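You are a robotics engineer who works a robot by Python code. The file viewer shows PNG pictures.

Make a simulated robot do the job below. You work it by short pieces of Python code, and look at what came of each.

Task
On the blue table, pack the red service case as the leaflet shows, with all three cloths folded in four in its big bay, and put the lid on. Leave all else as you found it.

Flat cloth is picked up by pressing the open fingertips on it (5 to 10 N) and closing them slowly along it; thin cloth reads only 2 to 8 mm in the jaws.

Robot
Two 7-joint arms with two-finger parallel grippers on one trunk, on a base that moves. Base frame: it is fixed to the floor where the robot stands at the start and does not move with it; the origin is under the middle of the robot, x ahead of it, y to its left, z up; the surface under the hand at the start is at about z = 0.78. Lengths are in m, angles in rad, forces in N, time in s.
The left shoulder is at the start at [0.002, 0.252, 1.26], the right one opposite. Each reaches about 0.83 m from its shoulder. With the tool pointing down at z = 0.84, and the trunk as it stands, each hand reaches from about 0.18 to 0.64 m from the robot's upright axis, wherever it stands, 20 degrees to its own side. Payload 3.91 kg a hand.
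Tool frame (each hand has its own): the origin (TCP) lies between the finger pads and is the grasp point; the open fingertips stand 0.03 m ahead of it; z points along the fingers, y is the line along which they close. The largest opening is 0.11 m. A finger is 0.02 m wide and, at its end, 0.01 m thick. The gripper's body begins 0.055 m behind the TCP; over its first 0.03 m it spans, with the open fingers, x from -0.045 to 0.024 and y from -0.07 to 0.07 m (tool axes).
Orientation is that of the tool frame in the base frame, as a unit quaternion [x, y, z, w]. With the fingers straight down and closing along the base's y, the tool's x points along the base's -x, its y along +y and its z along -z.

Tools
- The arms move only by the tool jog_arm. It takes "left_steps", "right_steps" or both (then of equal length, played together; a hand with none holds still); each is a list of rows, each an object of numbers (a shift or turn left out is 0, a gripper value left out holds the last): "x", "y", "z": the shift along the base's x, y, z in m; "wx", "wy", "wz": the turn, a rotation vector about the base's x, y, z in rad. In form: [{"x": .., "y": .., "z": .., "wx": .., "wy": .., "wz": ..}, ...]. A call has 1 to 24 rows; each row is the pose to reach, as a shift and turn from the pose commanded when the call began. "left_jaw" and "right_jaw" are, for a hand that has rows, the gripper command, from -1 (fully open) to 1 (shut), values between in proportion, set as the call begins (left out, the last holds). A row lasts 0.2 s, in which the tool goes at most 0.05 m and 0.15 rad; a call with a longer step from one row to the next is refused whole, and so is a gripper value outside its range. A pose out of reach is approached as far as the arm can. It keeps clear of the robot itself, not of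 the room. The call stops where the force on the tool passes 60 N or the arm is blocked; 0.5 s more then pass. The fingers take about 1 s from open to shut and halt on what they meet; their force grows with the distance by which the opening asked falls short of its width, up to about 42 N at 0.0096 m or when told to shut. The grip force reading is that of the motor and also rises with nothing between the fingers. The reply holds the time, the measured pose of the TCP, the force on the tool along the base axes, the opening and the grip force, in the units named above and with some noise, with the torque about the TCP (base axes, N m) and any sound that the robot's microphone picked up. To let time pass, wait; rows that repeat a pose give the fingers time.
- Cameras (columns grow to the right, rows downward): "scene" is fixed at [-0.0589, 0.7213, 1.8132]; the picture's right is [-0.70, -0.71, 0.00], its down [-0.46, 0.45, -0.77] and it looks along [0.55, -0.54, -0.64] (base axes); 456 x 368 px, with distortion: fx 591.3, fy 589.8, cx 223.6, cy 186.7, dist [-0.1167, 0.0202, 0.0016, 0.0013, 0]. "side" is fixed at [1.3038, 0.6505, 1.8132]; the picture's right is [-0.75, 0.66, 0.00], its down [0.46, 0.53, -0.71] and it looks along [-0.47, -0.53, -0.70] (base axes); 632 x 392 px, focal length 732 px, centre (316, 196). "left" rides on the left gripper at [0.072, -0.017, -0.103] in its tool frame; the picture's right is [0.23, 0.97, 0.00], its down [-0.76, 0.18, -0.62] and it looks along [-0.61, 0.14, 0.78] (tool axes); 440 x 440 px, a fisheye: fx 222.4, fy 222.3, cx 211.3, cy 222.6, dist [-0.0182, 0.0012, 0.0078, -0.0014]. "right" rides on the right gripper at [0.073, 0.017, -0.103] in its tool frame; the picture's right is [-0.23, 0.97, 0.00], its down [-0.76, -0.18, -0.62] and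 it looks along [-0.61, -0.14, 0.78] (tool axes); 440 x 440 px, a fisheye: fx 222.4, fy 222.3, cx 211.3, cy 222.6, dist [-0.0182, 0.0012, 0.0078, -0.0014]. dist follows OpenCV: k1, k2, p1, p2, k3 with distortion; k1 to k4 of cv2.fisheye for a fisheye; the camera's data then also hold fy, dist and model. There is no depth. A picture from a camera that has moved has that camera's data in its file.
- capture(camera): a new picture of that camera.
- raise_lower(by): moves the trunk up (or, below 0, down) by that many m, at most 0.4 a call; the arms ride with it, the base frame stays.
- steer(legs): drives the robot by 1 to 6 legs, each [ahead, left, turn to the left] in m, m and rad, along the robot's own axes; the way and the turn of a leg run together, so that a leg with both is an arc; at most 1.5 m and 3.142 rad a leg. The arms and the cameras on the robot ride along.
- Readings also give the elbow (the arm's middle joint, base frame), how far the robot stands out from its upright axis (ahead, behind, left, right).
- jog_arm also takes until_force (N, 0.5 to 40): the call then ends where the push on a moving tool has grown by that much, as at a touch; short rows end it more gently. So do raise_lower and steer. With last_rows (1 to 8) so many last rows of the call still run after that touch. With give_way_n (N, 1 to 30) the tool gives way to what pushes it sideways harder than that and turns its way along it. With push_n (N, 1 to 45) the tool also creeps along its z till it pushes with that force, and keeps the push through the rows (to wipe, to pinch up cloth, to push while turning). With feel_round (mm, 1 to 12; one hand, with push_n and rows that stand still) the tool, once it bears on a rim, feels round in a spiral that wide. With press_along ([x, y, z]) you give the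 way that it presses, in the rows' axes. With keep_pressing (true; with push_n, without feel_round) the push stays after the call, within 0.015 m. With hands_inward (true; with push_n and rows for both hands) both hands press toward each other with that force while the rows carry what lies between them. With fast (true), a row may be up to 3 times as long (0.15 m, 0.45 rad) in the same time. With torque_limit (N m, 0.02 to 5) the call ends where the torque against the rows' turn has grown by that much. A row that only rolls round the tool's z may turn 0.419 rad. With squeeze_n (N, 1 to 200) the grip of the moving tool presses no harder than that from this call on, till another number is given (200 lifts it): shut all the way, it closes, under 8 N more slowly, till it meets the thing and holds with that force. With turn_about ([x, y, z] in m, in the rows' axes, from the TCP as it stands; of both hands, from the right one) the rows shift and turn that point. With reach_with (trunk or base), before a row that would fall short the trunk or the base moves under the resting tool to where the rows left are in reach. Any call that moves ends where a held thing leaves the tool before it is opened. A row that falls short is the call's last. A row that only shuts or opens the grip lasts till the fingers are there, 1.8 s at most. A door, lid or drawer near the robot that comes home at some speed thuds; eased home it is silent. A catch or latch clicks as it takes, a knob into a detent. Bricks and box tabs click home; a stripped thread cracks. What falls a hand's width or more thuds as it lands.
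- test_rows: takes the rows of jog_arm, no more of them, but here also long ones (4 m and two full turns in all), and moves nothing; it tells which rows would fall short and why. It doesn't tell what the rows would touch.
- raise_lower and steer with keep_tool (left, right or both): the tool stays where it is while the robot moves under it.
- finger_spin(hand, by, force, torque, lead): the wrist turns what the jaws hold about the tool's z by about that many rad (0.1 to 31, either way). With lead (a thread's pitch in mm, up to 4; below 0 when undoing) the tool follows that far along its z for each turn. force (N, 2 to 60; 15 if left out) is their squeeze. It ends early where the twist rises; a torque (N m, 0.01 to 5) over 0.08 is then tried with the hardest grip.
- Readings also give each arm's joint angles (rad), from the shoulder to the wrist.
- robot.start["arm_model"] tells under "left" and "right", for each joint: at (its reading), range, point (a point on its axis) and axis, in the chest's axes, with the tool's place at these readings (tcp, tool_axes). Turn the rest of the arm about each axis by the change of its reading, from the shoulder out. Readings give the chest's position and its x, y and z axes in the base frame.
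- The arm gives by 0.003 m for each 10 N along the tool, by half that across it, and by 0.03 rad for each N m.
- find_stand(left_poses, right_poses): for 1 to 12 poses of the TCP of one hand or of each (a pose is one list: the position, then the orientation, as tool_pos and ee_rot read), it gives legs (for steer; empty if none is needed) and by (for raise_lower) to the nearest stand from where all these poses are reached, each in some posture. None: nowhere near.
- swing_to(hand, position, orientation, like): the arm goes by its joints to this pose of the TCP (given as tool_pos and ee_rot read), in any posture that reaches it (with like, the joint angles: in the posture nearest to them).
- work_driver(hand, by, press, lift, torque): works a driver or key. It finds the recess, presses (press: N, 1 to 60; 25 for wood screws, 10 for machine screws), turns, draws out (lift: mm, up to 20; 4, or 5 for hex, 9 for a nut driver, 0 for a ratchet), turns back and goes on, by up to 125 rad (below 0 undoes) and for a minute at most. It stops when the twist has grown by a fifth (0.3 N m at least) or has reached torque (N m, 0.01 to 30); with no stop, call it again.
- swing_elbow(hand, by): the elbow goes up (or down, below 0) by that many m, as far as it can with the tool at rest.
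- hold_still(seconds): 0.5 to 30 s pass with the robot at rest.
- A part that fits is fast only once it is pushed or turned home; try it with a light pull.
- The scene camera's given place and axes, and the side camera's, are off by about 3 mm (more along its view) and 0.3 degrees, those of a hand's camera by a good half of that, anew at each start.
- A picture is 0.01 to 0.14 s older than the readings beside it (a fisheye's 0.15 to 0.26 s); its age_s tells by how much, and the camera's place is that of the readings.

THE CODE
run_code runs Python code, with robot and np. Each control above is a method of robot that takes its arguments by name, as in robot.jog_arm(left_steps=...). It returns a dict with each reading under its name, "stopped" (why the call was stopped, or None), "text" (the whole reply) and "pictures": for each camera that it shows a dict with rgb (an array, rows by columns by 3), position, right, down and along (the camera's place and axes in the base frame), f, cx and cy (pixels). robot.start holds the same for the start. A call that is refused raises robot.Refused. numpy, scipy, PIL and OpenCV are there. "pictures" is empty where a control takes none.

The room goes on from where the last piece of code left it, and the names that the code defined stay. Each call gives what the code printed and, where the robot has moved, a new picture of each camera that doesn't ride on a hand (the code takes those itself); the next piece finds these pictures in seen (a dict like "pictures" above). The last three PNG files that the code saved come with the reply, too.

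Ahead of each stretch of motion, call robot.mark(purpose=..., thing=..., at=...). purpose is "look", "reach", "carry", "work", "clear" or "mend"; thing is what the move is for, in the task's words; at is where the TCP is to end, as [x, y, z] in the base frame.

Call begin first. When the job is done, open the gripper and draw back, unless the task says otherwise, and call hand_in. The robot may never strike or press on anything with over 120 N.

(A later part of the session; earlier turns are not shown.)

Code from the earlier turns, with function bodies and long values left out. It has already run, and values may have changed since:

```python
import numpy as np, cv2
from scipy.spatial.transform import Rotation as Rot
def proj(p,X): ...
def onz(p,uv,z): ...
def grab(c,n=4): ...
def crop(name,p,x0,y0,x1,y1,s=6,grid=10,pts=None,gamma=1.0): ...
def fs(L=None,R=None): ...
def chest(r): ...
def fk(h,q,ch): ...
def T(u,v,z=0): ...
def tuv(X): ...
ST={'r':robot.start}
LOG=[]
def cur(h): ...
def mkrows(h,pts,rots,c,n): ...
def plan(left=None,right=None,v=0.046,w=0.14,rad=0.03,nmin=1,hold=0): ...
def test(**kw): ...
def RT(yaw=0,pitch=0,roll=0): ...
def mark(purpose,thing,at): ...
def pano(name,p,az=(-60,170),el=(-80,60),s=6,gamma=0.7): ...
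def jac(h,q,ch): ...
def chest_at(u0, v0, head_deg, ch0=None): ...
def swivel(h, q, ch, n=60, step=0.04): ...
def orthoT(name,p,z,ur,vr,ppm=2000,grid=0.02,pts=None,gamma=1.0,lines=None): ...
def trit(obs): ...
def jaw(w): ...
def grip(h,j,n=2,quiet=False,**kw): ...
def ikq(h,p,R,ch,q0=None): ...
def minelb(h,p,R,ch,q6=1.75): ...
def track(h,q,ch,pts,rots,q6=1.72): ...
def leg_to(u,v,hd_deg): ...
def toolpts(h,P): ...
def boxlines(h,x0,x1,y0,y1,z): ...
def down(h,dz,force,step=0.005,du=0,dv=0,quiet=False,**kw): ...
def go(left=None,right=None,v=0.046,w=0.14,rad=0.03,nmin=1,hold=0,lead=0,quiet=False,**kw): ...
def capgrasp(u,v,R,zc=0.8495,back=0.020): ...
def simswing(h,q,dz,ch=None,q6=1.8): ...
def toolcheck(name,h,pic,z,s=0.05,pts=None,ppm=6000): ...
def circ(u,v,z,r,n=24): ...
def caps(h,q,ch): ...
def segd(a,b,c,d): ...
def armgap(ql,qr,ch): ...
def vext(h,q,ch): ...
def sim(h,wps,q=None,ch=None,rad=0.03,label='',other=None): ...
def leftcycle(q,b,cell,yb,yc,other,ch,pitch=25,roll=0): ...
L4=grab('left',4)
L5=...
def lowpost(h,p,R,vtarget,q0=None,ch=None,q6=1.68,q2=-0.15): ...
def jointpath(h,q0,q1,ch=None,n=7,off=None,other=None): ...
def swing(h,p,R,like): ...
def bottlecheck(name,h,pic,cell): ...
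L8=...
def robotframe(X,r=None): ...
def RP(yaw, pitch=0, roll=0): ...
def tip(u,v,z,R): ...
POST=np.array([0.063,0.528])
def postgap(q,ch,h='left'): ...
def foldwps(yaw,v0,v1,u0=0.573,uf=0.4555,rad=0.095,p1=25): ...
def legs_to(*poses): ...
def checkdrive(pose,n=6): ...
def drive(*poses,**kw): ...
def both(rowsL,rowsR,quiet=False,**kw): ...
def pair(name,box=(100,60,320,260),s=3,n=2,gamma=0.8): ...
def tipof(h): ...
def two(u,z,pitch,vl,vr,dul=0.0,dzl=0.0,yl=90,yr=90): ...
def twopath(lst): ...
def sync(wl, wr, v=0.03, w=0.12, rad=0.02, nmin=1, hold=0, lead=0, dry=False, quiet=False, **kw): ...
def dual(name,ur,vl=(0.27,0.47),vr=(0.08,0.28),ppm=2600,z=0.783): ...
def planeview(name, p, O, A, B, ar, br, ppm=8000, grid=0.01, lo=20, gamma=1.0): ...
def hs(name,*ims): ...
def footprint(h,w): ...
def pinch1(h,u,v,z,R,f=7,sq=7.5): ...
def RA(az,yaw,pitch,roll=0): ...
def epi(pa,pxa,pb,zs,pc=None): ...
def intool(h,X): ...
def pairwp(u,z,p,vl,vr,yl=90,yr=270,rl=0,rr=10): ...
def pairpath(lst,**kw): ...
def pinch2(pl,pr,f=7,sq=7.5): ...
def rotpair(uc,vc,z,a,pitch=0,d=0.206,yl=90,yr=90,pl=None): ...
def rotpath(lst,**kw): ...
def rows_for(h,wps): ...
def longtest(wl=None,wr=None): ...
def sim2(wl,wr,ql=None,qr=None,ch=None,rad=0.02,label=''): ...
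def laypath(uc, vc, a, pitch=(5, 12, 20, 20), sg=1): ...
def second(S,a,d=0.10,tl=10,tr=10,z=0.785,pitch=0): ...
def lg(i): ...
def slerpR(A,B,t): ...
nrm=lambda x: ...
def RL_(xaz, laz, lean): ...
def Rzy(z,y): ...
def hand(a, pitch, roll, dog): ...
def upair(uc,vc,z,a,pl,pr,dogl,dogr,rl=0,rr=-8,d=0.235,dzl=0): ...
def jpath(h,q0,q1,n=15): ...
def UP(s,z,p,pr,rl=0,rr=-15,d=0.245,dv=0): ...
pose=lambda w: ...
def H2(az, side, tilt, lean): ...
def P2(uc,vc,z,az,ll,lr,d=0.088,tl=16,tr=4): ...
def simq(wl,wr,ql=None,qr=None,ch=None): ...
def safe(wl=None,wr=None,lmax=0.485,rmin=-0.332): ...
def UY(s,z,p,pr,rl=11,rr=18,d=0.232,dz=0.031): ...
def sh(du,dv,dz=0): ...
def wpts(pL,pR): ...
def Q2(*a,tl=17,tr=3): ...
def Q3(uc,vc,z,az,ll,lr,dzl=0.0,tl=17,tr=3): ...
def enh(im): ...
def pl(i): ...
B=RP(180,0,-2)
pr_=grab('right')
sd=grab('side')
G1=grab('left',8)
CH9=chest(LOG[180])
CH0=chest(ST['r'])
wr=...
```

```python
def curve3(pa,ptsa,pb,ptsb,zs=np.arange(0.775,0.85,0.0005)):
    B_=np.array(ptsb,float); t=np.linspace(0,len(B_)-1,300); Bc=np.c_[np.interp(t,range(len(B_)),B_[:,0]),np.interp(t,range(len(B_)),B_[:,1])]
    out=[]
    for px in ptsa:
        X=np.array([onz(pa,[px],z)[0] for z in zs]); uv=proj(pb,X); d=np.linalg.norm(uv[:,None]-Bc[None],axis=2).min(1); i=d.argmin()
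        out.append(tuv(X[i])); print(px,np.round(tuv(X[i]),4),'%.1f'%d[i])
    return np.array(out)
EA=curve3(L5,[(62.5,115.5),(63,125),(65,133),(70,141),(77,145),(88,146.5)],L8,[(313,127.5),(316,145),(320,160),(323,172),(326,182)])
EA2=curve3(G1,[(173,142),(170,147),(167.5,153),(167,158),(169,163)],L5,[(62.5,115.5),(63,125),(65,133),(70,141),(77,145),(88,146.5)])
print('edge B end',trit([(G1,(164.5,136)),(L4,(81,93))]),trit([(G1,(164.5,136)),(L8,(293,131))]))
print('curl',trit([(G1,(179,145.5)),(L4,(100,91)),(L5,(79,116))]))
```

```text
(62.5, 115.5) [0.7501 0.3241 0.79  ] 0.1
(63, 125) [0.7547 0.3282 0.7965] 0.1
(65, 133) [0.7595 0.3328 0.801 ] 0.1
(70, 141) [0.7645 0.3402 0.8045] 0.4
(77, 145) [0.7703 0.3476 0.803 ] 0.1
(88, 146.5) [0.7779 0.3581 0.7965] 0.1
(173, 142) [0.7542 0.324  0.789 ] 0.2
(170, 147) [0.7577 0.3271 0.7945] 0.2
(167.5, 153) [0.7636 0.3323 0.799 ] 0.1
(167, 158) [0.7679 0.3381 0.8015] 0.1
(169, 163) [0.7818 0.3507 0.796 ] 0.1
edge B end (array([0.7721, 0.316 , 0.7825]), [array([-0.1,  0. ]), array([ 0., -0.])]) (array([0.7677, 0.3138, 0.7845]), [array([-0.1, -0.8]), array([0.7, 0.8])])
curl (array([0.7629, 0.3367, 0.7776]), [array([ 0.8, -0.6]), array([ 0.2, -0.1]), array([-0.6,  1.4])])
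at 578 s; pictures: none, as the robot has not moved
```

```python
for pitch in(28,35,42):
    A=RA(-31,0,pitch); P=pose((tip(0.838,0.287,0.785,A),A)); print(pitch,fs(L=[P]).replace('\n',' '))
print(robot.start['text'][:1500])
r=LOG[180]; print(r['chest position'],r['chest axes'],r['stands out (ahead, behind, left, right)'] if 'stands out (ahead, behind, left, right)' in r else [k for k in r])
```

```text
28 legs: [[0.075, 0.0, 0.0], [0.0, 0.0, -0.262]] by: -0.2
35 legs: [[0.075, 0.0, 0.0], [0.0, 0.0, -0.262]] by: -0.2
42 legs: [[0.15, -0.075, 0.0]] by: -0.1
clock: 0.0
left_tool_pos: [0.4254, 0.2174, 1.0221]
left_ee_rot: [0.002, 1.0, -0.001, -0.004]
left_force: [0.0, 0.0, 0.0]
left_torque: [0.0, 0.0, 0.0]
left_gripper_width: 0.11
left_gripper_force: 0.0
left_joint angles: [1.532, 0.806, -1.513, 1.869, 1.459, -1.553, 1.058]
left_elbow: [0.252, 0.4709, 1.2221]
right_tool_pos: [0.4423, -0.2037, 0.902]
right_ee_rot: [0.004, 1.0, 0.001, -0.003]
right_force: [0.0, 0.0, 0.0]
right_torque: [0.0, 0.0, 0.0]
right_gripper_width: 0.11
right_gripper_force: 0.1
right_joint angles: [0.614, 0.267, -0.429, 1.669, 0.473, -2.005, 0.497]
right_elbow: [0.1801, -0.3281, 0.988]
trunk travel left (down, up): [-0.514, 0.0]
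robot x, y, heading: [0.0021, -0.0008, 0.0]
stands out: [0.49, 0.28, 0.54, 0.4]
chest position: [-0.0175, 0.0, 1.2626]
chest axes: [[0.9929, 0.0, -0.1193], [0.0, 1.0, 0.0], [0.1193, 0.0, 0.9929]]
[0.092, 0.1252, 1.175] [[0.8546, 0.3282, -0.4024], [-0.3585, 0.9335, 0.0], [0.3757, 0.1443, 0.9154]] ['stopped', 'clock', 'left_tool_pos', 'left_ee_rot', 'left_force', 'left_torque', 'left_gripper_width', 'left_gripper_force', 'left_joint angles', 'left_elbow', 'right_tool_pos', 'right_ee_rot', 'right_force', 'right_torque', 'right_gripper_width', 'right_gripper_force', 'right_joint angles', 'right_elbow', 'trunk travel left (down, up)', 'robot x, y, heading', 'stands out', 'chest position', 'chest axes', 'stops so far']
at 578 s; pictures: scene, side
```

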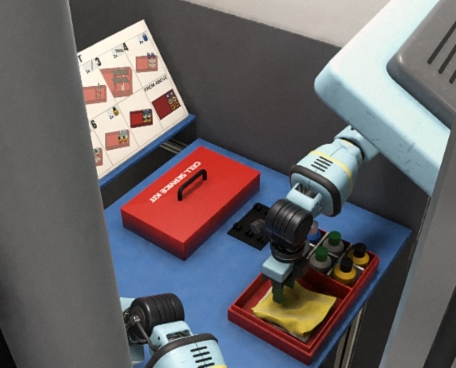

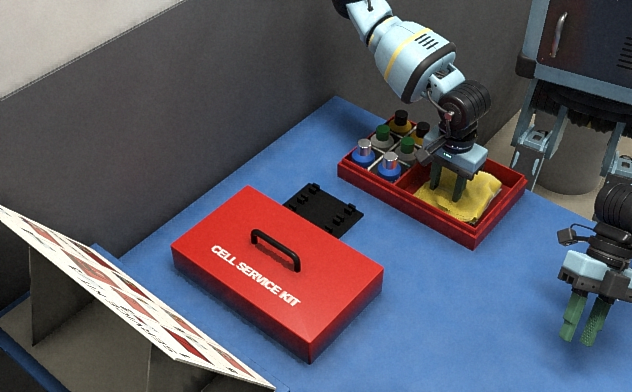

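```python
last=None
for i,r in enumerate(LOG):
    b=r['robot x, y, heading']
    if last is None or np.abs(np.array(b)-last).max()>0.005:
        print(i,r['clock'],np.round(tuv([b[0],b[1],0])[:2],3),'head %.1f'%np.degrees(b[2]),r['stopped'],r['stands out']); last=np.array(b)
print(POST)
A=RA(-31,0,33); P=(tip(0.838,0.287,0.785,A),A)
for st in((0.16,0.10,9),(0.18,0.09,9),(0.18,0.09,3),(0.19,0.08,3)):
    for nm,c0 in(('top',CH0),('low',CH9)):
        c=chest_at(*st,ch0=c0); q,err=ikq('left',*P,c); print(st,nm,np.round(q,2),np.round(tuv(fk('left',q,c)[2][3]),3),'%.3f'%err)
```

```text
0 2.6 [ 0.002 -0.001] head 0.0 None [0.75, 0.28, 0.47, 0.4]
3 9.3 [0.128 0.118] head -0.2 None [0.5, 0.28, 0.4, 0.4]
8 22.1 [0.14  0.159] head -11.9 stopped in leg 1: the robot was blocked (the scanner: something stands in the base's way); the commanded pose is now the measured one [0.51, 0.28, 0.4, 0.5]
62 132.8 [0.075 0.103] head 21.0 None [0.6, 0.28, 0.31, 0.49]
[0.063 0.528]
(0.16, 0.1, 9) top [ 1.17  0.05 -0.79  0.16  1.17 -0.68 -0.73] [0.461 0.346 1.112] 0.001
(0.16, 0.1, 9) low [ 1.23  0.45 -0.81  1.24  0.86 -1.06 -0.05] [0.454 0.476 0.97 ] 0.000
(0.18, 0.09, 9) top [ 1.02  0.26 -0.91  0.65  1.05 -0.76 -0.39] [0.449 0.404 1.07 ] 0.000
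(0.18, 0.09, 9) low [ 1.18  0.52 -0.81  1.35  0.85 -1.07 -0.01] [0.459 0.486 0.966] 0.000
(0.18, 0.09, 3) top [ 0.92  0.46 -0.9   0.9   1.   -0.77 -0.21] [0.454 0.44  1.058] 0.000
(0.18, 0.09, 3) low [ 1.09  0.67 -0.75  1.48  0.86 -1.07  0.07] [0.468 0.503 0.967] 0.000
(0.19, 0.08, 3) top [ 0.89  0.51 -0.9   0.97  1.   -0.78 -0.18] [0.456 0.446 1.056] 0.000
(0.19, 0.08, 3) low [ 1.06  0.71 -0.74  1.52  0.87 -1.06  0.07] [0.469 0.505 0.968] 0.000
at 578 s; pictures: none, as the robot has not moved
```

```python
def simdrive(q,h,s0,s1,ch0=None,n=24,label=''):
    c=chest_at(*s0,ch0=ch0); tcp,Rt,P_,_=fk(h,q,c); R=Rot.from_matrix(Rt); E=[];Q=[];er=0;pg=9
    for t in np.linspace(0,1,n):
        c=chest_at(*(np.array(s0)+(np.array(s1)-np.array(s0))*t),ch0=ch0); o=track(h,q,c,[tcp],[R]); q=o[-1][0]; E.append(tuv(o[-1][1])); Q.append(q); er=max(er,o[-1][2])
        if h=='left': pg=min(pg,postgap(q,c))
    E=np.array(E); Q=np.array(Q); print(label,h,'drive elb v[%.3f,%.3f]'%(E[:,1].min(),E[:,1].max()),'end',np.round(E[-1],3),'err %.4f'%er,'post %.3f'%pg,'q6max %.2f'%abs(Q[:,5]).max(),np.round(q,2)); return q
S0=(0.075,0.103,21); S1=(0.152,0.108,-3); CS1=chest_at(*S1)
W=RA(45,0,62); M1=RA(10,120,15); M2=RA(30,60,35)
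wr=[(tip(0.454,-0.024,0.804,B),B),(tip(0.456,-0.022,0.86,B),B),(tip(0.51,0.02,0.91,M1),M1),(tip(0.56,0.06,0.94,M2),M2),(tip(0.60,0.09,0.96,W),W)]
qr=sim('right',wr); qr1=simdrive(qr,'right',S0,S1); simdrive(qr1,'right',S1,S0)
for A1,P1 in((RA(-5,10,45),(0.745,0.30,0.865)),(RA(-20,0,45),(0.745,0.30,0.865))):
    print('---')
    ql=sim('left',[(tip(*P1,A1),A1)],other=qr)
    ql=simdrive(ql,'left',S0,S1)
    A=RA(-31,0,33)
    ql=sim('left',[(tip(0.825,0.295,0.84,A),A),(tip(0.838,0.287,0.785,A),A)],q=ql,ch=CS1,other=qr1,label='pinch')
    for AL,PL in((RA(-20,30,50),(0.72,0.28,1.10)),(RA(-10,40,50),(0.70,0.29,1.12))):
        q2=sim('left',[(tip(0.825,0.29,0.86,A),A),(tip(*PL,AL),AL)],q=ql,ch=CS1,other=qr1,label='lift')
        q2=simdrive(q2,'left',S1,S0)
```

```text
right elb v[-0.324,-0.301] u[0.32,0.40] zmin 1.04 end [ 0.315 -0.318  1.044] err 0.0000 mg j4 0.45 gap 0.127 vext[-0.389,0.119] q [ 0.65  0.74 -0.9   1.99  0.37 -0.71  0.57]
 right drive elb v[-0.318,-0.296] end [ 0.283 -0.296  1.028] err 0.0000 post 9.000 q6max 0.72 [ 0.82  0.43 -1.17  1.89  0.5  -0.71  0.36]
 right drive elb v[-0.318,-0.296] end [ 0.315 -0.318  1.044] err 0.0000 post 9.000 q6max 0.72 [ 0.65  0.74 -0.9   1.99  0.37 -0.71  0.57]
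---
 left elb v[0.397,0.420] u[0.22,0.30] zmin 1.00 end [0.298 0.397 1.074] err 0.0000 mg j2 0.45 gap 0.122 vext[0.225,0.485] q [ 1.05  0.04 -0.91  0.77  0.43 -0.72  0.56]
 left drive elb v[0.397,0.528] end [0.368 0.528 1.026] err 0.0000 post 0.073 q6max 1.07 [ 0.51  0.72 -0.67  1.76  0.21 -1.07  1.06]
pinch left elb v[0.448,0.529] u[0.37,0.46] zmin 1.03 end [0.459 0.448 1.065] err 0.0000 mg j4 0.75 gap 0.125 vext[0.225,0.594] q [ 0.92  0.53 -0.91  0.88  1.03 -0.74 -0.16]
lift left elb v[0.448,0.576] u[0.41,0.46] zmin 1.06 end [0.41  0.576 1.118] err 0.0000 mg j4 0.36 gap 0.169 vext[0.232,0.641] q [ 0.82  0.95 -0.56  2.15  0.72 -1.34  1.21]
 left drive elb v[0.474,0.576] end [0.307 0.474 1.133] err 0.0000 post 0.055 q6max 1.34 [ 1.23  0.26 -0.84  1.35  0.76 -1.13  0.75]
lift left elb v[0.448,0.568] u[0.41,0.46] zmin 1.06 end [0.418 0.56  1.107] err 0.0000 mg j4 0.26 gap 0.169 vext[0.235,0.633] q [ 0.82  0.88 -0.51  2.25  0.6  -1.59  1.53]
 left drive elb v[0.474,0.560] end [0.304 0.474 1.127] err 0.0000 post 0.055 q6max 1.59 [ 1.21  0.26 -0.81  1.49  0.58 -1.29  1.16]
---
 left elb v[0.414,0.438] u[0.22,0.30] zmin 1.00 end [0.305 0.414 1.09 ] err 0.0000 mg j2 0.50 gap 0.126 vext[0.226,0.503] q [ 1.11  0.1  -1.    0.69  0.92 -0.62 -0.12]
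 left drive elb v[0.414,0.561] end [0.374 0.561 1.06 ] err 0.0000 post 0.067 q6max 0.83 [ 0.57  0.86 -0.78  1.73  0.46 -0.83  0.67]
pinch left elb v[0.450,0.561] u[0.37,0.46] zmin 1.06 end [0.461 0.45  1.067] err 0.0000 mg j4 0.78 gap 0.137 vext[0.237,0.626] q [ 0.93  0.53 -0.94  0.88  1.05 -0.73 -0.15]
lift left elb v[0.450,0.580] u[0.41,0.46] zmin 1.07 end [0.41  0.58  1.125] err 0.0000 mg j4 0.36 gap 0.169 vext[0.232,0.645] q [ 0.84  0.97 -0.59  2.15  0.72 -1.32  1.24]
 left drive elb v[0.477,0.580] end [0.307 0.477 1.137] err 0.0000 post 0.054 q6max 1.32 [ 1.24  0.27 -0.87  1.35  0.77 -1.12  0.77]
lift left elb v[0.450,0.572] u[0.41,0.46] zmin 1.07 end [0.419 0.565 1.114] err 0.0000 mg j4 0.26 gap 0.169 vext[0.235,0.637] q [ 0.85  0.9  -0.54  2.25  0.61 -1.57  1.56]
 left drive elb v[0.478,0.565] end [0.304 0.478 1.13 ] err 0.0000 post 0.054 q6max 1.57 [ 1.22  0.27 -0.84  1.49  0.6  -1.28  1.17]
at 578 s; pictures: none, as the robot has not moved
```

```python
def lowest(h,q,ch,vt):
    sw=[s for s in swivel(h,q,ch,n=60) if s[1][2]<1.15]; s=min(sw,key=lambda s:abs(s[1][1]-vt)); e0=tuv(fk(h,q,ch)[2][3])
    print(' swing',np.round(e0,3),'->',np.round(s[1],3),np.round(s[0],2),'zmin %.3f'%min(x[1][2] for x in sw)); return s[0]
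ql0=np.array(ST['r']['left_joint angles'])
for vt in(0.36,0.33):
  for A1,P1 in((RA(-10,0,42),(0.735,0.29,0.865)),):
    print('---',vt)
    ql=lowest('left',ql0,CH0,vt)
    ql=sim('left',[(tip(*P1,A1),A1)],q=ql,other=qr)
    ql=simdrive(ql,'left',S0,S1)
    A=RA(-31,0,33)
    ql=sim('left',[(tip(0.825,0.295,0.84,A),A),(tip(0.838,0.287,0.785,A),A)],q=ql,ch=CS1,other=qr1,label='pinch')
    for AL,PL in((RA(-10,30,45),(0.76,0.27,1.06)),(RA(0,40,50),(0.75,0.27,1.08))):
        q2=sim('left',[(tip(0.825,0.29,0.86,A),A),(tip(*PL,AL),AL)],q=ql,ch=CS1,other=qr1,label='lift')
        q2=simdrive(q2,'left',S1,S0)
```

```text
--- 0.36
 swing [0.218 0.418 0.997] -> [0.203 0.359 0.978] [ 0.6  -0.04 -0.4   1.38 -0.12 -1.19  1.11] zmin 0.976
 left elb v[0.359,0.388] u[0.20,0.29] zmin 0.98 end [0.291 0.383 1.061] err 0.0000 mg j2 0.36 gap 0.113 vext[0.219,0.453] q [ 0.98 -0.01 -0.67  0.81  0.41 -0.82  0.12]
 left drive elb v[0.383,0.492] end [0.34  0.492 0.988] err 0.0000 post 0.077 q6max 1.14 [ 0.38  0.55 -0.4   1.78  0.26 -1.14  0.54]
pinch left elb v[0.426,0.493] u[0.34,0.44] zmin 0.99 end [0.445 0.426 1.039] err 0.0000 mg j4 0.74 gap 0.114 vext[0.219,0.558] q [ 0.82  0.42 -0.55  0.88  0.81 -0.86 -0.29]
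lift left elb v[0.426,0.483] u[0.41,0.44] zmin 1.03 end [0.422 0.457 1.027] err 0.0000 mg j6 0.40 gap 0.165 vext[0.208,0.548] q [ 0.71  0.48 -0.3   1.96  0.36 -1.61  0.98]
 left drive elb v[0.384,0.457] end [0.326 0.384 1.121] err 0.0000 post 0.079 q6max 1.61 [ 1.18 -0.03 -0.58  1.03  0.4  -1.19  0.7 ]
lift left elb v[0.420,0.481] u[0.40,0.44] zmin 1.01 end [0.415 0.42  1.009] err 0.0000 mg j6 0.31 gap 0.144 vext[0.194,0.545] q [ 0.68  0.36 -0.27  2.04  0.1  -1.7   1.21]
 left drive elb v[0.369,0.420] end [0.316 0.369 1.099] err 0.0000 post 0.081 q6max 1.70 [ 1.1  -0.08 -0.54  1.19  0.14 -1.25  1.07]
--- 0.33
 swing [0.218 0.418 0.997] -> [0.199 0.332 0.976] [ 0.56 -0.13 -0.28  1.38 -0.19 -1.17  1.  ] zmin 0.976
 left elb v[0.332,0.373] u[0.20,0.29] zmin 0.98 end [0.288 0.371 1.056] err 0.0000 mg j2 0.27 gap 0.113 vext[0.219,0.437] q [ 0.95 -0.05 -0.55  0.81  0.33 -0.84  0.05]
 left drive elb v[0.371,0.463] end [0.326 0.463 0.968] err 0.0000 post 0.079 q6max 1.17 [ 0.34  0.43 -0.27  1.78  0.22 -1.17  0.4 ]
pinch left elb v[0.414,0.466] u[0.33,0.44] zmin 0.97 end [0.44  0.414 1.03 ] err 0.0000 mg j4 0.74 gap 0.114 vext[0.219,0.531] q [ 0.79  0.37 -0.41  0.88  0.72 -0.91 -0.35]
lift left elb v[0.414,0.458] u[0.40,0.44] zmin 1.01 end [0.414 0.42  1.008] err 0.0000 mg j6 0.35 gap 0.165 vext[0.208,0.522] q [ 0.67  0.35 -0.18  1.96  0.27 -1.66  0.84]
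 left drive elb v[0.367,0.420] end [0.324 0.367 1.114] err 0.0000 post 0.081 q6max 1.66 [ 1.15 -0.09 -0.46  1.03  0.3  -1.22  0.63]
lift left elb v[0.380,0.456] u[0.39,0.44] zmin 0.99 end [0.405 0.38  0.993] err 0.0000 mg j6 0.30 gap 0.144 vext[0.194,0.521] q [ 0.65  0.22 -0.17  2.04 -0.01 -1.71  1.06]
 left drive elb v[0.348,0.380] end [0.313 0.348 1.091] err 0.0000 post 0.081 q6max 1.71 [ 1.07 -0.14 -0.42  1.19  0.05 -1.26  0.98]
at 578 s; pictures: none, as the robot has not moved
```

```python
wr=[(tip(0.454,-0.024,0.804,B),B),(tip(0.457,-0.022,0.84,B),B),(tip(0.47,-0.015,0.885,RP(180,3,-5)),RP(180,3,-5))]
qr=sim('right',wr)
for S1 in((0.152,0.108,-3),(0.165,0.10,1)):
    CS1=chest_at(*S1); print('---',S1)
    qr1=simdrive(qr,'right',S0,S1); print('gap',armgap(ql0,qr1,CS1),'tips',tuv(fk('left',ql0,CS1)[0]),'elb',tuv(fk('left',ql0,CS1)[2][3]))
    A=RA(-31,0,33); A1=RA(-25,15,38)
    wl=[(tip(0.79,0.20,0.865,A1),A1),(tip(0.82,0.27,0.85,A),A),(tip(0.832,0.285,0.82,A),A),(tip(0.838,0.287,0.785,A),A)]
    wr2=[(tip(0.50,0.0,0.91,M1),M1),(tip(0.55,0.04,0.935,M2),M2),(tip(0.59,0.08,0.955,W),W),(tip(0.60,0.09,0.96,W),W)]
    ql,qr2=sim2(wl,wr2,ql0,qr1,ch=CS1)
    for AL,PL in((RA(0,30,48),(0.76,0.27,1.08)),(RA(5,40,50),(0.76,0.26,1.08))):
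        A3=RA(-15,10,38)
        q2=sim('left',[(tip(0.83,0.28,0.86,A3),A3),(tip(*PL,AL),AL)],q=ql,ch=CS1,other=qr2,label='lift')
        q2=simdrive(q2,'left',S1,S0)
    simdrive(qr2,'right',S1,S0)
```

```text
right elb v[-0.303,-0.295] u[0.39,0.41] zmin 1.13 end [ 0.411 -0.295  1.164] err 0.0000 mg j4 0.50 gap 0.165 vext[-0.368,0.077] q [ 1.33  0.75 -1.63  2.01  1.14 -1.49 -1.63]
--- (0.152, 0.108, -3)
 right drive elb v[-0.295,-0.290] end [ 0.376 -0.29   1.147] err 0.0000 post 9.000 q6max 1.54 [ 1.34  0.36 -1.68  1.92  1.11 -1.54 -1.75]
gap 0.055967397333309826 tips [0.7399 0.0858 0.8825] elb [0.4111 0.3381 0.997 ]
 gap 0.056 (1, 4, 0.0)
    left elb v[0.338,0.479] end [0.456 0.445 1.058] err 0.0000 mg j2 0.54 q [ 0.89  0.51 -0.83  0.88  0.98 -0.77 -0.19] post 0.133
    right elb v[-0.309,-0.263] end [ 0.254 -0.263  0.991] err 0.0000 mg j6 0.46 q [ 0.65  0.34 -0.96  1.89  0.56 -0.81  0.1 ] 
lift left elb v[0.445,0.496] u[0.42,0.46] zmin 1.05 end [0.443 0.481 1.063] err 0.0000 mg j6 0.36 gap 0.137 vext[0.198,0.561] q [ 0.83  0.6  -0.52  1.98  0.32 -1.65  1.31]
 left drive elb v[0.395,0.481] end [0.33  0.395 1.134] err 0.0000 post 0.077 q6max 1.65 [ 1.24  0.01 -0.77  1.09  0.34 -1.21  1.03]
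lift left elb v[0.445,0.487] u[0.42,0.46] zmin 1.04 end [0.442 0.449 1.045] err 0.0000 mg j6 0.30 gap 0.119 vext[0.171,0.552] q [ 0.81  0.49 -0.5   1.98  0.15 -1.71  1.49]
 left drive elb v[0.375,0.449] end [0.329 0.375 1.126] err 0.0000 post 0.080 q6max 1.71 [ 1.21 -0.05 -0.73  1.09  0.19 -1.23  1.29]
 right drive elb v[-0.292,-0.263] end [ 0.284 -0.292  1.003] err 0.0000 post 9.000 q6max 0.81 [ 0.48  0.61 -0.66  1.99  0.45 -0.79  0.3 ]
--- (0.165, 0.1, 1)
 right drive elb v[-0.297,-0.295] end [ 0.407 -0.297  1.143] err 0.0000 post 9.000 q6max 1.56 [ 1.32  0.41 -1.69  2.01  1.09 -1.56 -1.65]
gap 0.08278337238138822 tips [0.753  0.1188 0.8825] elb [0.4074 0.3476 0.997 ]
 gap 0.083 (1, 4, 0.0)
    left elb v[0.348,0.472] end [0.453 0.436 1.059] err 0.0000 mg j2 0.54 q [ 0.92  0.45 -0.86  0.85  0.99 -0.77 -0.23] post 0.134
    right elb v[-0.322,-0.283] end [ 0.277 -0.283  0.99 ] err 0.0000 mg j4 0.40 q [ 0.61  0.41 -0.96  1.99  0.45 -0.82  0.23] 
lift left elb v[0.436,0.490] u[0.42,0.45] zmin 1.05 end [0.437 0.476 1.061] err 0.0000 mg j6 0.37 gap 0.137 vext[0.198,0.555] q [ 0.86  0.55 -0.56  1.97  0.32 -1.64  1.28]
 left drive elb v[0.395,0.476] end [0.33  0.395 1.134] err 0.0000 post 0.078 q6max 1.64 [ 1.24  0.01 -0.76  1.09  0.34 -1.21  1.03]
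lift left elb v[0.436,0.480] u[0.42,0.45] zmin 1.04 end [0.437 0.444 1.043] err 0.0000 mg j6 0.31 gap 0.119 vext[0.171,0.545] q [ 0.83  0.44 -0.53  1.96  0.15 -1.7   1.47]
 left drive elb v[0.375,0.444] end [0.329 0.375 1.125] err 0.0000 post 0.081 q6max 1.70 [ 1.2  -0.05 -0.73  1.09  0.18 -1.23  1.29]
 right drive elb v[-0.299,-0.283] end [ 0.291 -0.299  1.013] err 0.0000 post 9.000 q6max 0.82 [ 0.52  0.65 -0.71  1.99  0.43 -0.76  0.37]
at 578 s; pictures: none, as the robot has not moved
```

```python
mark('work','yellow cloth',wr[0][0])
go(right=wr[:1],v=0.006,quiet=True)
mark('clear','yellow cloth',wr[-1][0])
if safe(None,wr[1:]): go(right=wr[1:],v=0.03,rad=0.015)
pr_=grab('right'); sd=grab('side')
hs('a.png',crop(None,sd,390,130,520,245,s=6),orthoT(None,pr_,0.808,(0.32,0.52),(-0.11,0.09),ppm=3400,gamma=0.9))
S1=(0.16,0.103,0); checkdrive(S1); print(legs_to(S1))
```

```text
guard R elbow -0.303 q6 1.49 q7 1.69
t 580.0 stopped: None | base [0.0579, 0.1132, 0.367] chest [0.0406, 0.1055, 1.2625] trunk [-0.514, 0.0]
  right uvz [ 0.468  -0.0125  0.9147] zdir [ 0.061 -0.091 -0.994] yaw 179.8 F [-0.4 -0.2 -0.1] w 0.04 gf 0.0 elb [ 0.41  -0.295  1.162] q [ 1.32  0.75 -1.63  2.01  1.12 -1.5  -1.62]
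  >> right joints allow a turn about the tool's z of: [4.887, -1.396]
  >> stops so far: 3
[ 0.075  0.103 21.028] post 0.063 L [0.226 0.483] R [-0.36   0.077]
[ 0.092  0.103 16.822] post 0.076 L [0.193 0.472] R [-0.383  0.05 ]
[ 0.109  0.103 12.617] post 0.084 L [0.16  0.459] R [-0.404  0.023]
[0.126 0.103 8.411] post 0.094 L [0.126 0.445] R [-0.423 -0.003]
[0.143 0.103 4.206] post 0.110 L [0.092 0.429] R [-0.439 -0.029]
[0.16  0.103 0.   ] post 0.132 L [0.051 0.416] R [-0.453 -0.054]
[[0.08538721306481278, -0.0017229813976768987, -0.367]]
at 580 s; pictures: scene, side, a.png
```

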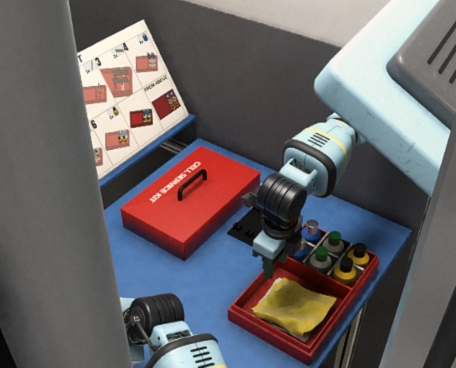

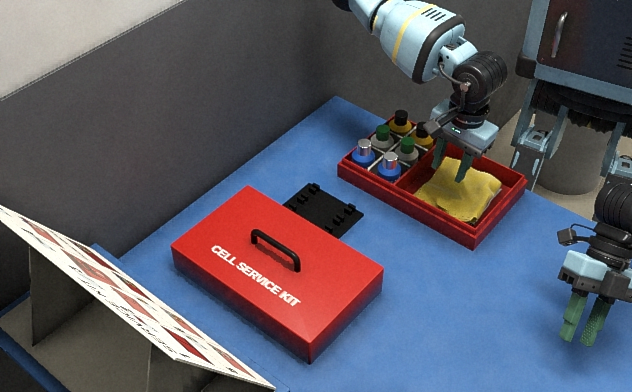

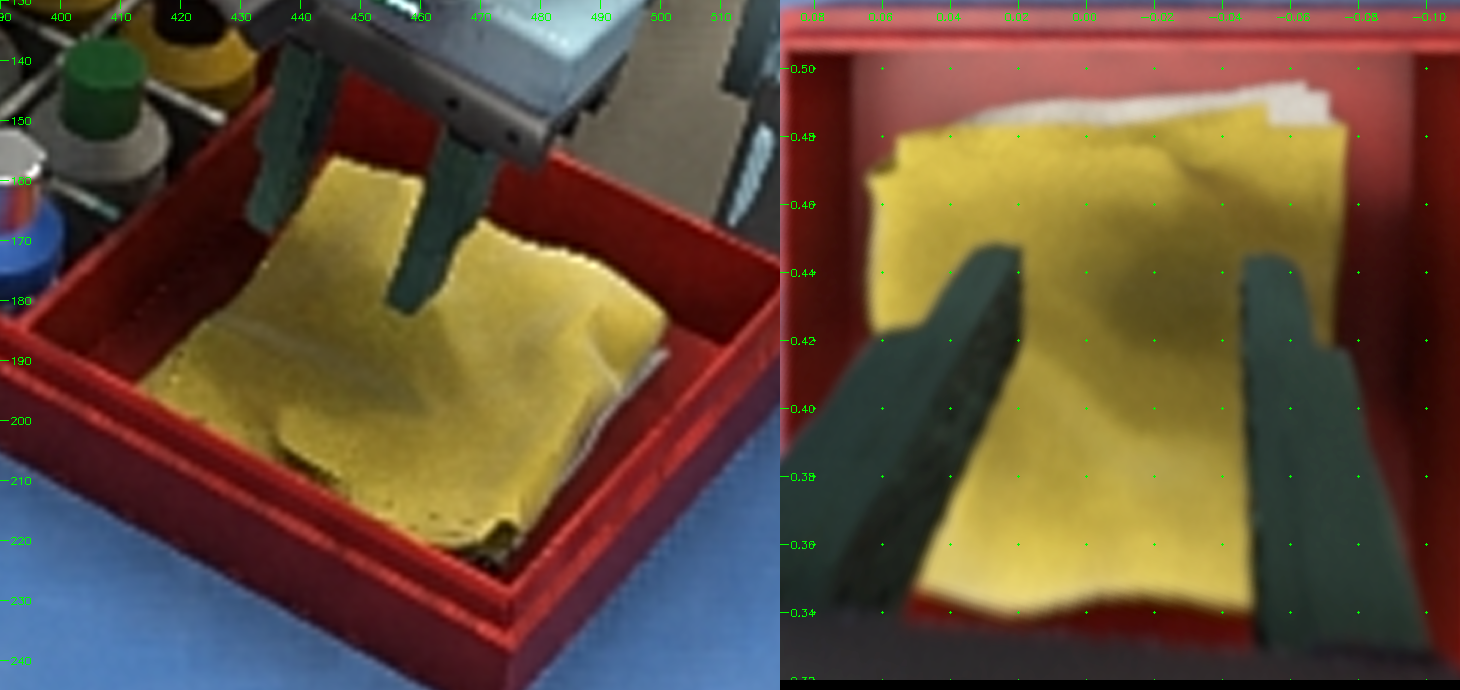

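```python
A=RA(-31,0,33); mark('reach','green cloth',tip(0.838,0.287,0.785,A))
drive(S1,keep_tool='right')
G2=grab('left')
hs('a.png',cv2.resize(G2['rgb'],None,fx=1.9,fy=1.9,interpolation=cv2.INTER_CUBIC),orthoT(None,G2,0.782,(0.70,0.97),(0.23,0.50),ppm=2600))
```

```text
t 583.7 stopped: None | base [0.141, 0.1254, 0.001] chest [0.1235, 0.1253, 1.2626] trunk [-0.514, 0.0]
  left uvz [0.7485 0.1109 0.8826] zdir [ 0.63  -0.119 -0.767] yaw 22.1 F [0.3 0.2 0.5] w 0.0301 gf 0.1 elb [0.407 0.345 0.997] q [ 0.71  0.14 -0.69  1.38  0.06 -1.2   1.36]
  right uvz [ 0.4682 -0.0121  0.9145] zdir [ 0.061 -0.093 -0.994] yaw 179.9 F [-0.4 -0.4 -0.1] w 0.04 gf 0.1 elb [ 0.398 -0.295  1.144] q [ 1.33  0.4  -1.69  1.99  1.09 -1.56 -1.67]
  >> stops so far: 3
base uv [0.1591 0.1015 0.    ] rel heading -9.042704220486918
at 584 s; pictures: scene, side, a.png
```

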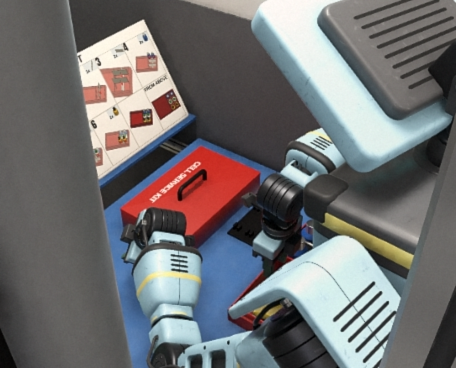

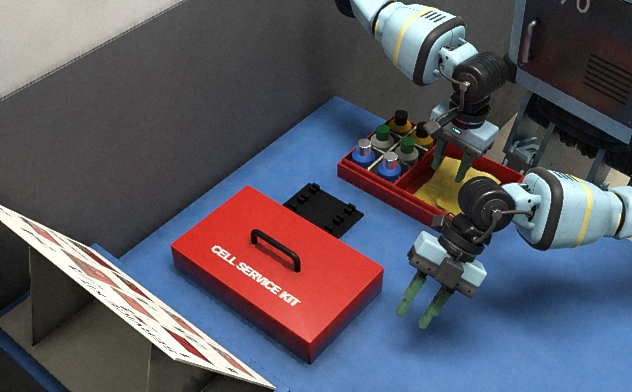

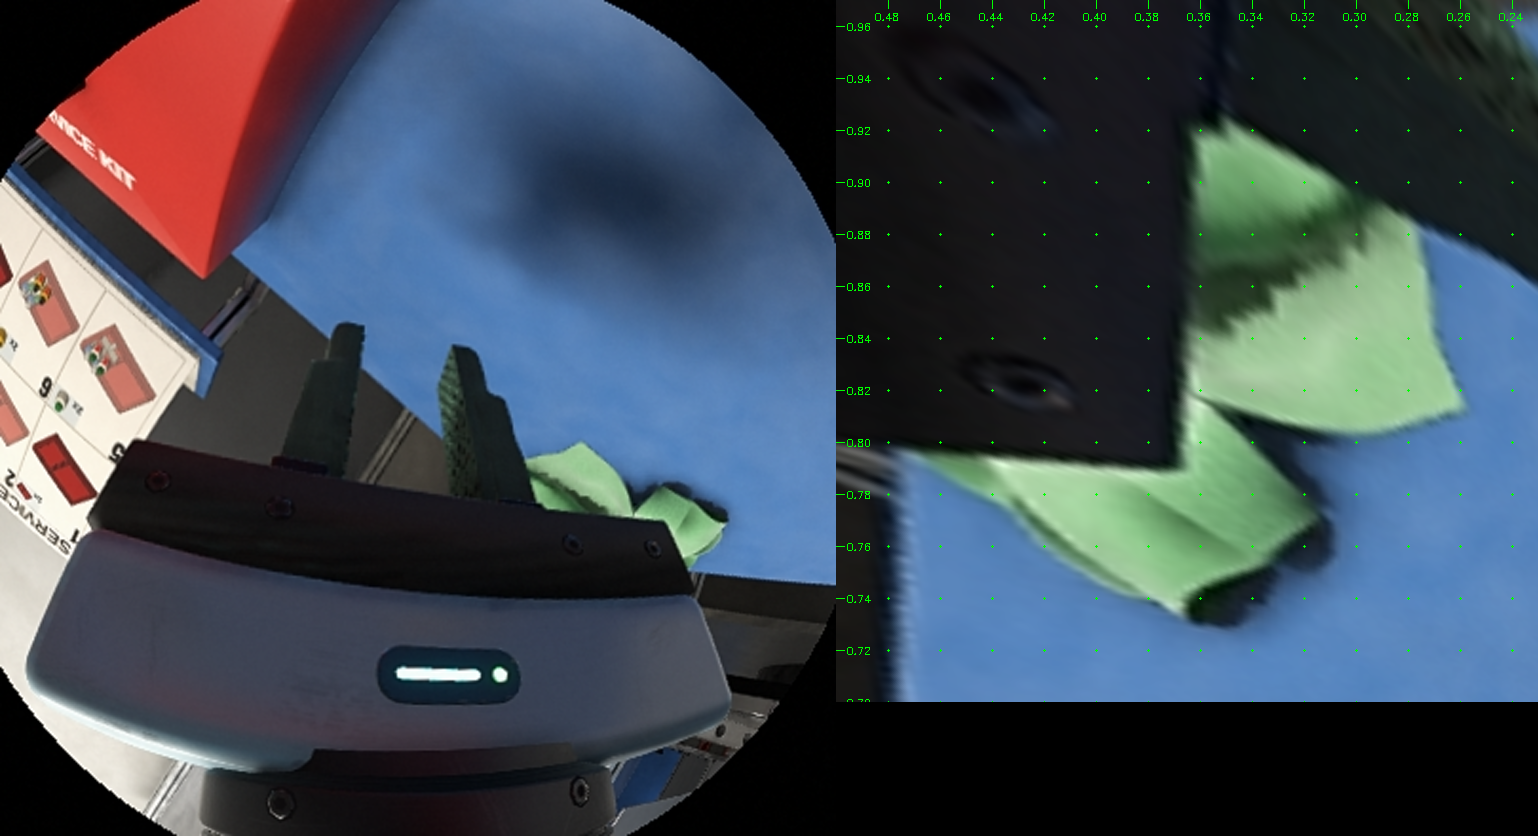

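```python
A=RA(-32,0,32); A1=RA(-15,18,38); A2=RA(-25,3,33)
wl=[(tip(0.80,0.19,0.862,A1),A1),(tip(0.828,0.262,0.84,A2),A2),(tip(0.835,0.280,0.806,A),A)]
wr=[(tip(0.49,-0.005,0.905,M1),M1),(tip(0.54,0.03,0.93,M2),M2),(tip(0.60,0.085,0.96,W),W)]
sim2(wl,wr); ok=safe(wl,wr); sync(wl,wr,v=0.035,w=0.145,dry=True)
longtest(wl+[(tip(0.836,0.280,0.778,A),A)],None)
```

```text
gap 0.076 (1, 4, 0.0)
    left elb v[0.346,0.454] end [0.454 0.444 1.063] err 0.0000 mg j2 0.54 q [ 0.93  0.48 -0.84  0.94  0.96 -0.85 -0.18] post 0.132
    right elb v[-0.325,-0.282] end [ 0.269 -0.282  0.992] err 0.0000 mg j4 0.38 q [ 0.62  0.41 -0.96  1.97  0.49 -0.81  0.19] 
guard L elbow 0.454 ext 0.518 post 0.132 q6 1.20 q7 1.36
guard R elbow -0.325 q6 1.56 q7 1.67
21 rows every row is in reach
TEST: every row is in reach
at 584 s; pictures: scene, side
```

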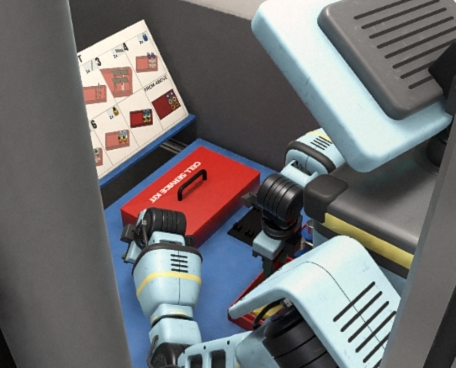

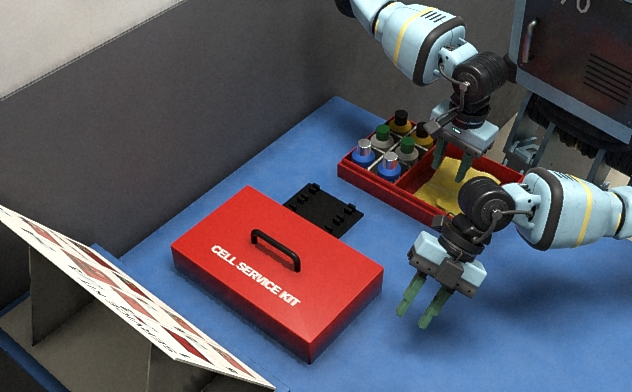

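```python
wr=[(tip(0.495,0.012,0.905,M1),M1),(tip(0.545,0.048,0.93,M2),M2),(tip(0.60,0.09,0.96,W),W)]
sim2(wl,wr)
if safe(wl,wr):
    mark('reach','green cloth',wl[-1][0]); sync(wl,wr,v=0.035,w=0.145,left_jaw=jaw(0.036),right_jaw=jaw(0.032))
G3=grab('left',6); R_=grab('right')
def contact(h,w):
    p,Rr=cur(h); L_=[]
    xs=0.01 if Rr.apply([1,0,0])[2]<0 else -0.01
    for s in(1,-1): L_.append(tuple(tuv(p+Rr.apply([xs,s*y,0.03])) for y in(w/2,w/2+0.01)))
    return L_
hs('a.png',crop(None,G3,110,60,330,280,s=3.6,grid=20),orthoT(None,G3,0.782,(0.77,0.90),(0.23,0.36),ppm=5600,grid=0.01,lines=footprint('left',0.036)+contact('left',0.036)))
hs('b.png',cv2.resize(R_['rgb'],None,fx=1.9,fy=1.9,interpolation=cv2.INTER_CUBIC))
```

```text
gap 0.076 (1, 4, 0.0)
    left elb v[0.346,0.454] end [0.454 0.444 1.063] err 0.0000 mg j2 0.54 q [ 0.93  0.48 -0.84  0.94  0.96 -0.85 -0.18] post 0.132
    right elb v[-0.310,-0.276] end [ 0.269 -0.276  0.989] err 0.0000 mg j4 0.42 q [ 0.62  0.39 -0.95  1.96  0.48 -0.82  0.19] 
guard L elbow 0.454 ext 0.518 post 0.132 q6 1.20 q7 1.36
guard R elbow -0.310 q6 1.56 q7 1.67
21 rows every row is in reach
t 588.4 stopped: None | base [0.1411, 0.1254, 0.001] chest [0.1236, 0.125, 1.2627] trunk [-0.514, 0.0]
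  left uvz [0.8213 0.2877 0.8312] zdir [ 0.447 -0.277 -0.85 ] yaw -31.8 F [ 0.1 -0.2  0.5] w 0.036 gf 0.0 elb [0.454 0.443 1.062] q [ 0.92  0.47 -0.83  0.93  0.95 -0.86 -0.18]
  right uvz [0.5817 0.071  0.9735] zdir [ 0.624  0.624 -0.471] yaw 45.0 F [-0.2 -0.4 -0.2] w 0.0319 gf 0.1 elb [ 0.268 -0.275  0.988] q [ 0.61  0.38 -0.94  1.96  0.49 -0.83  0.17]
  >> left joints allow a turn about the tool's z of: [2.967, -4.363]
  >> right joints allow a turn about the tool's z of: [1.745, -5.411]
  >> stops so far: 3
at 588 s; pictures: scene, side, a.png, b.png
```

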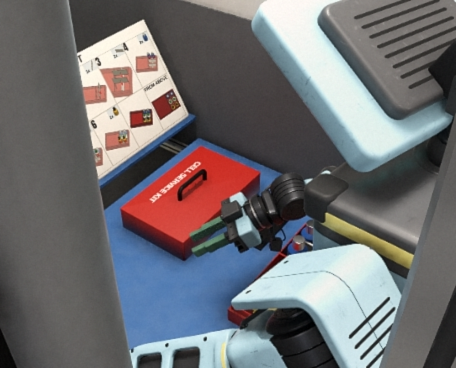

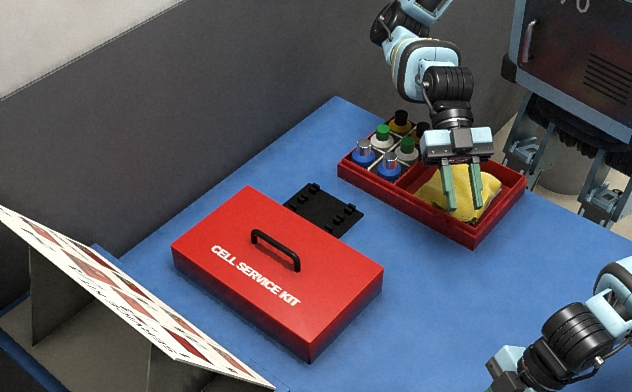

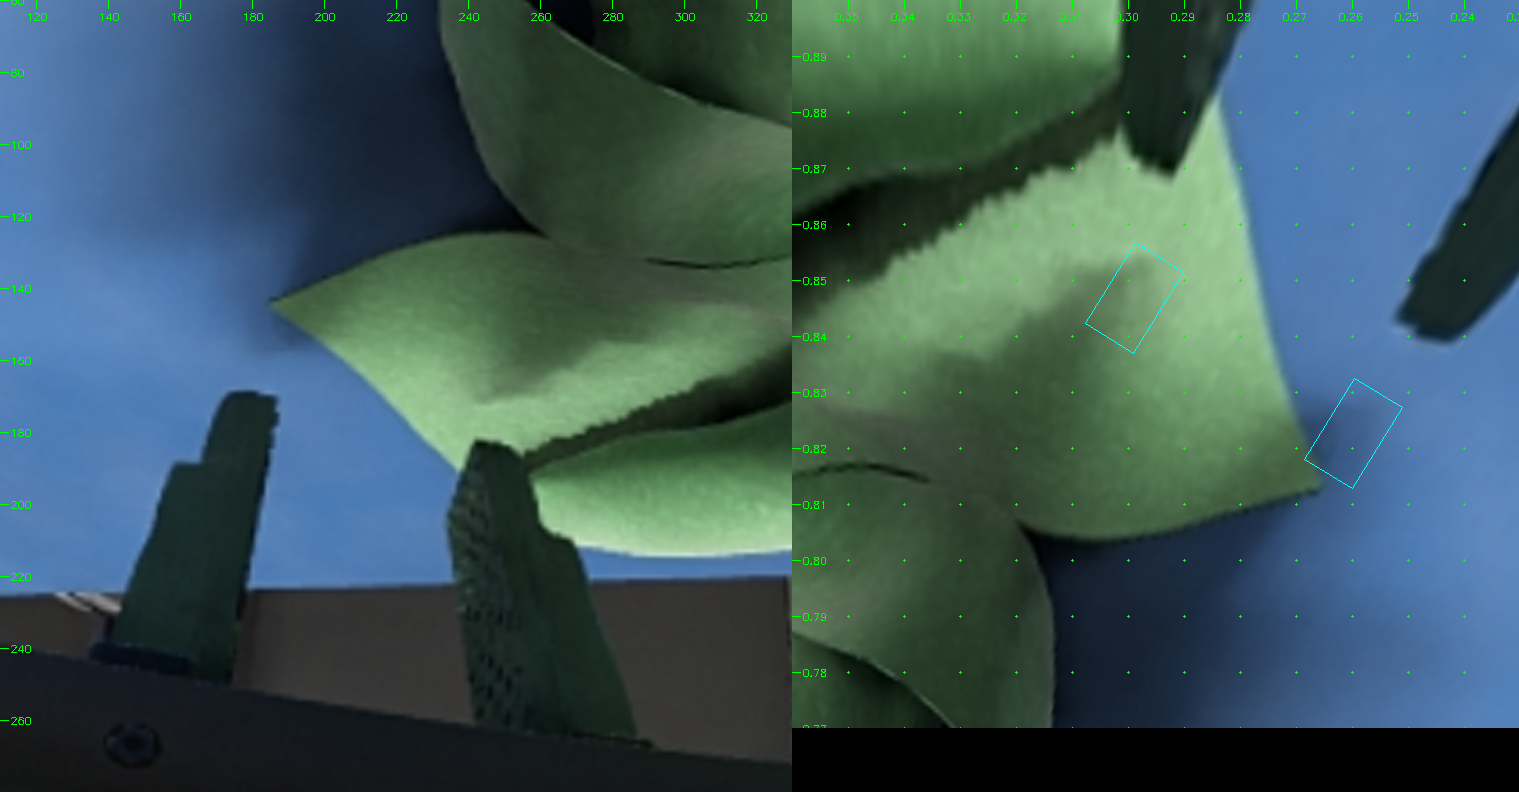

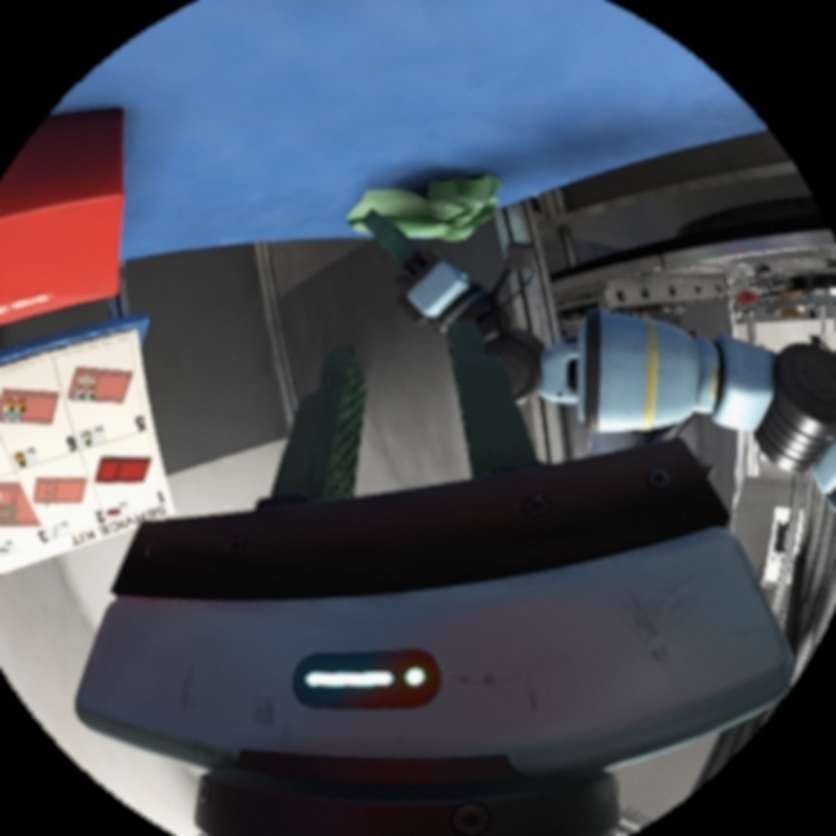

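```python
print(trit([(G3,(184.5,144)),(G2,(306,232.5)),(G1,(126,112.5))]))
t0=tipof('left'); tg=(t0[0]+0.0047,t0[1]+0.0047)
P=tip(*tg,0.7875,A); mark('reach','green cloth',P)
go(left=[(P+np.array([0,0,0.008]),A),(P,A)],v=0.012,rad=0.004,quiet=True)
both([dict(z=-0.001) for i in range(4)],None,push_n=7,press_along=[0,0,-1]); print(tipof('left'))
G4=grab('left',6); zc=contact('left',0.036)[0][0][2]; print(zc)
hs('a.png',crop(None,G4,140,100,300,260,s=4.6,grid=20),orthoT(None,G4,zc,(0.79,0.88),(0.24,0.33),ppm=8000,grid=0.01,lines=contact('left',0.036)))
```

```text
(array([0.8166, 0.2628, 0.7797]), [array([-0.4,  1.5]), array([-0.1,  0.3]), array([ 0.9, -0.5])])
t 590.2 stopped: None | base [0.1411, 0.1254, 0.001] chest [0.1225, 0.1248, 1.2626] trunk [-0.514, 0.0]
  left uvz [0.8265 0.2927 0.8102] zdir [ 0.454 -0.288 -0.843] yaw -32.2 F [-0.1  0.3  8.6] w 0.036 gf 0.0 elb [0.456 0.428 1.06 ] q [ 0.93  0.43 -0.81  0.8   1.   -0.79 -0.29]
  >> left joints allow a turn about the tool's z of: [2.793, -4.189]
  >> stops so far: 3
[0.8401 0.284  0.7849]
0.7794873734597819
at 590 s; pictures: scene, side, a.png
```

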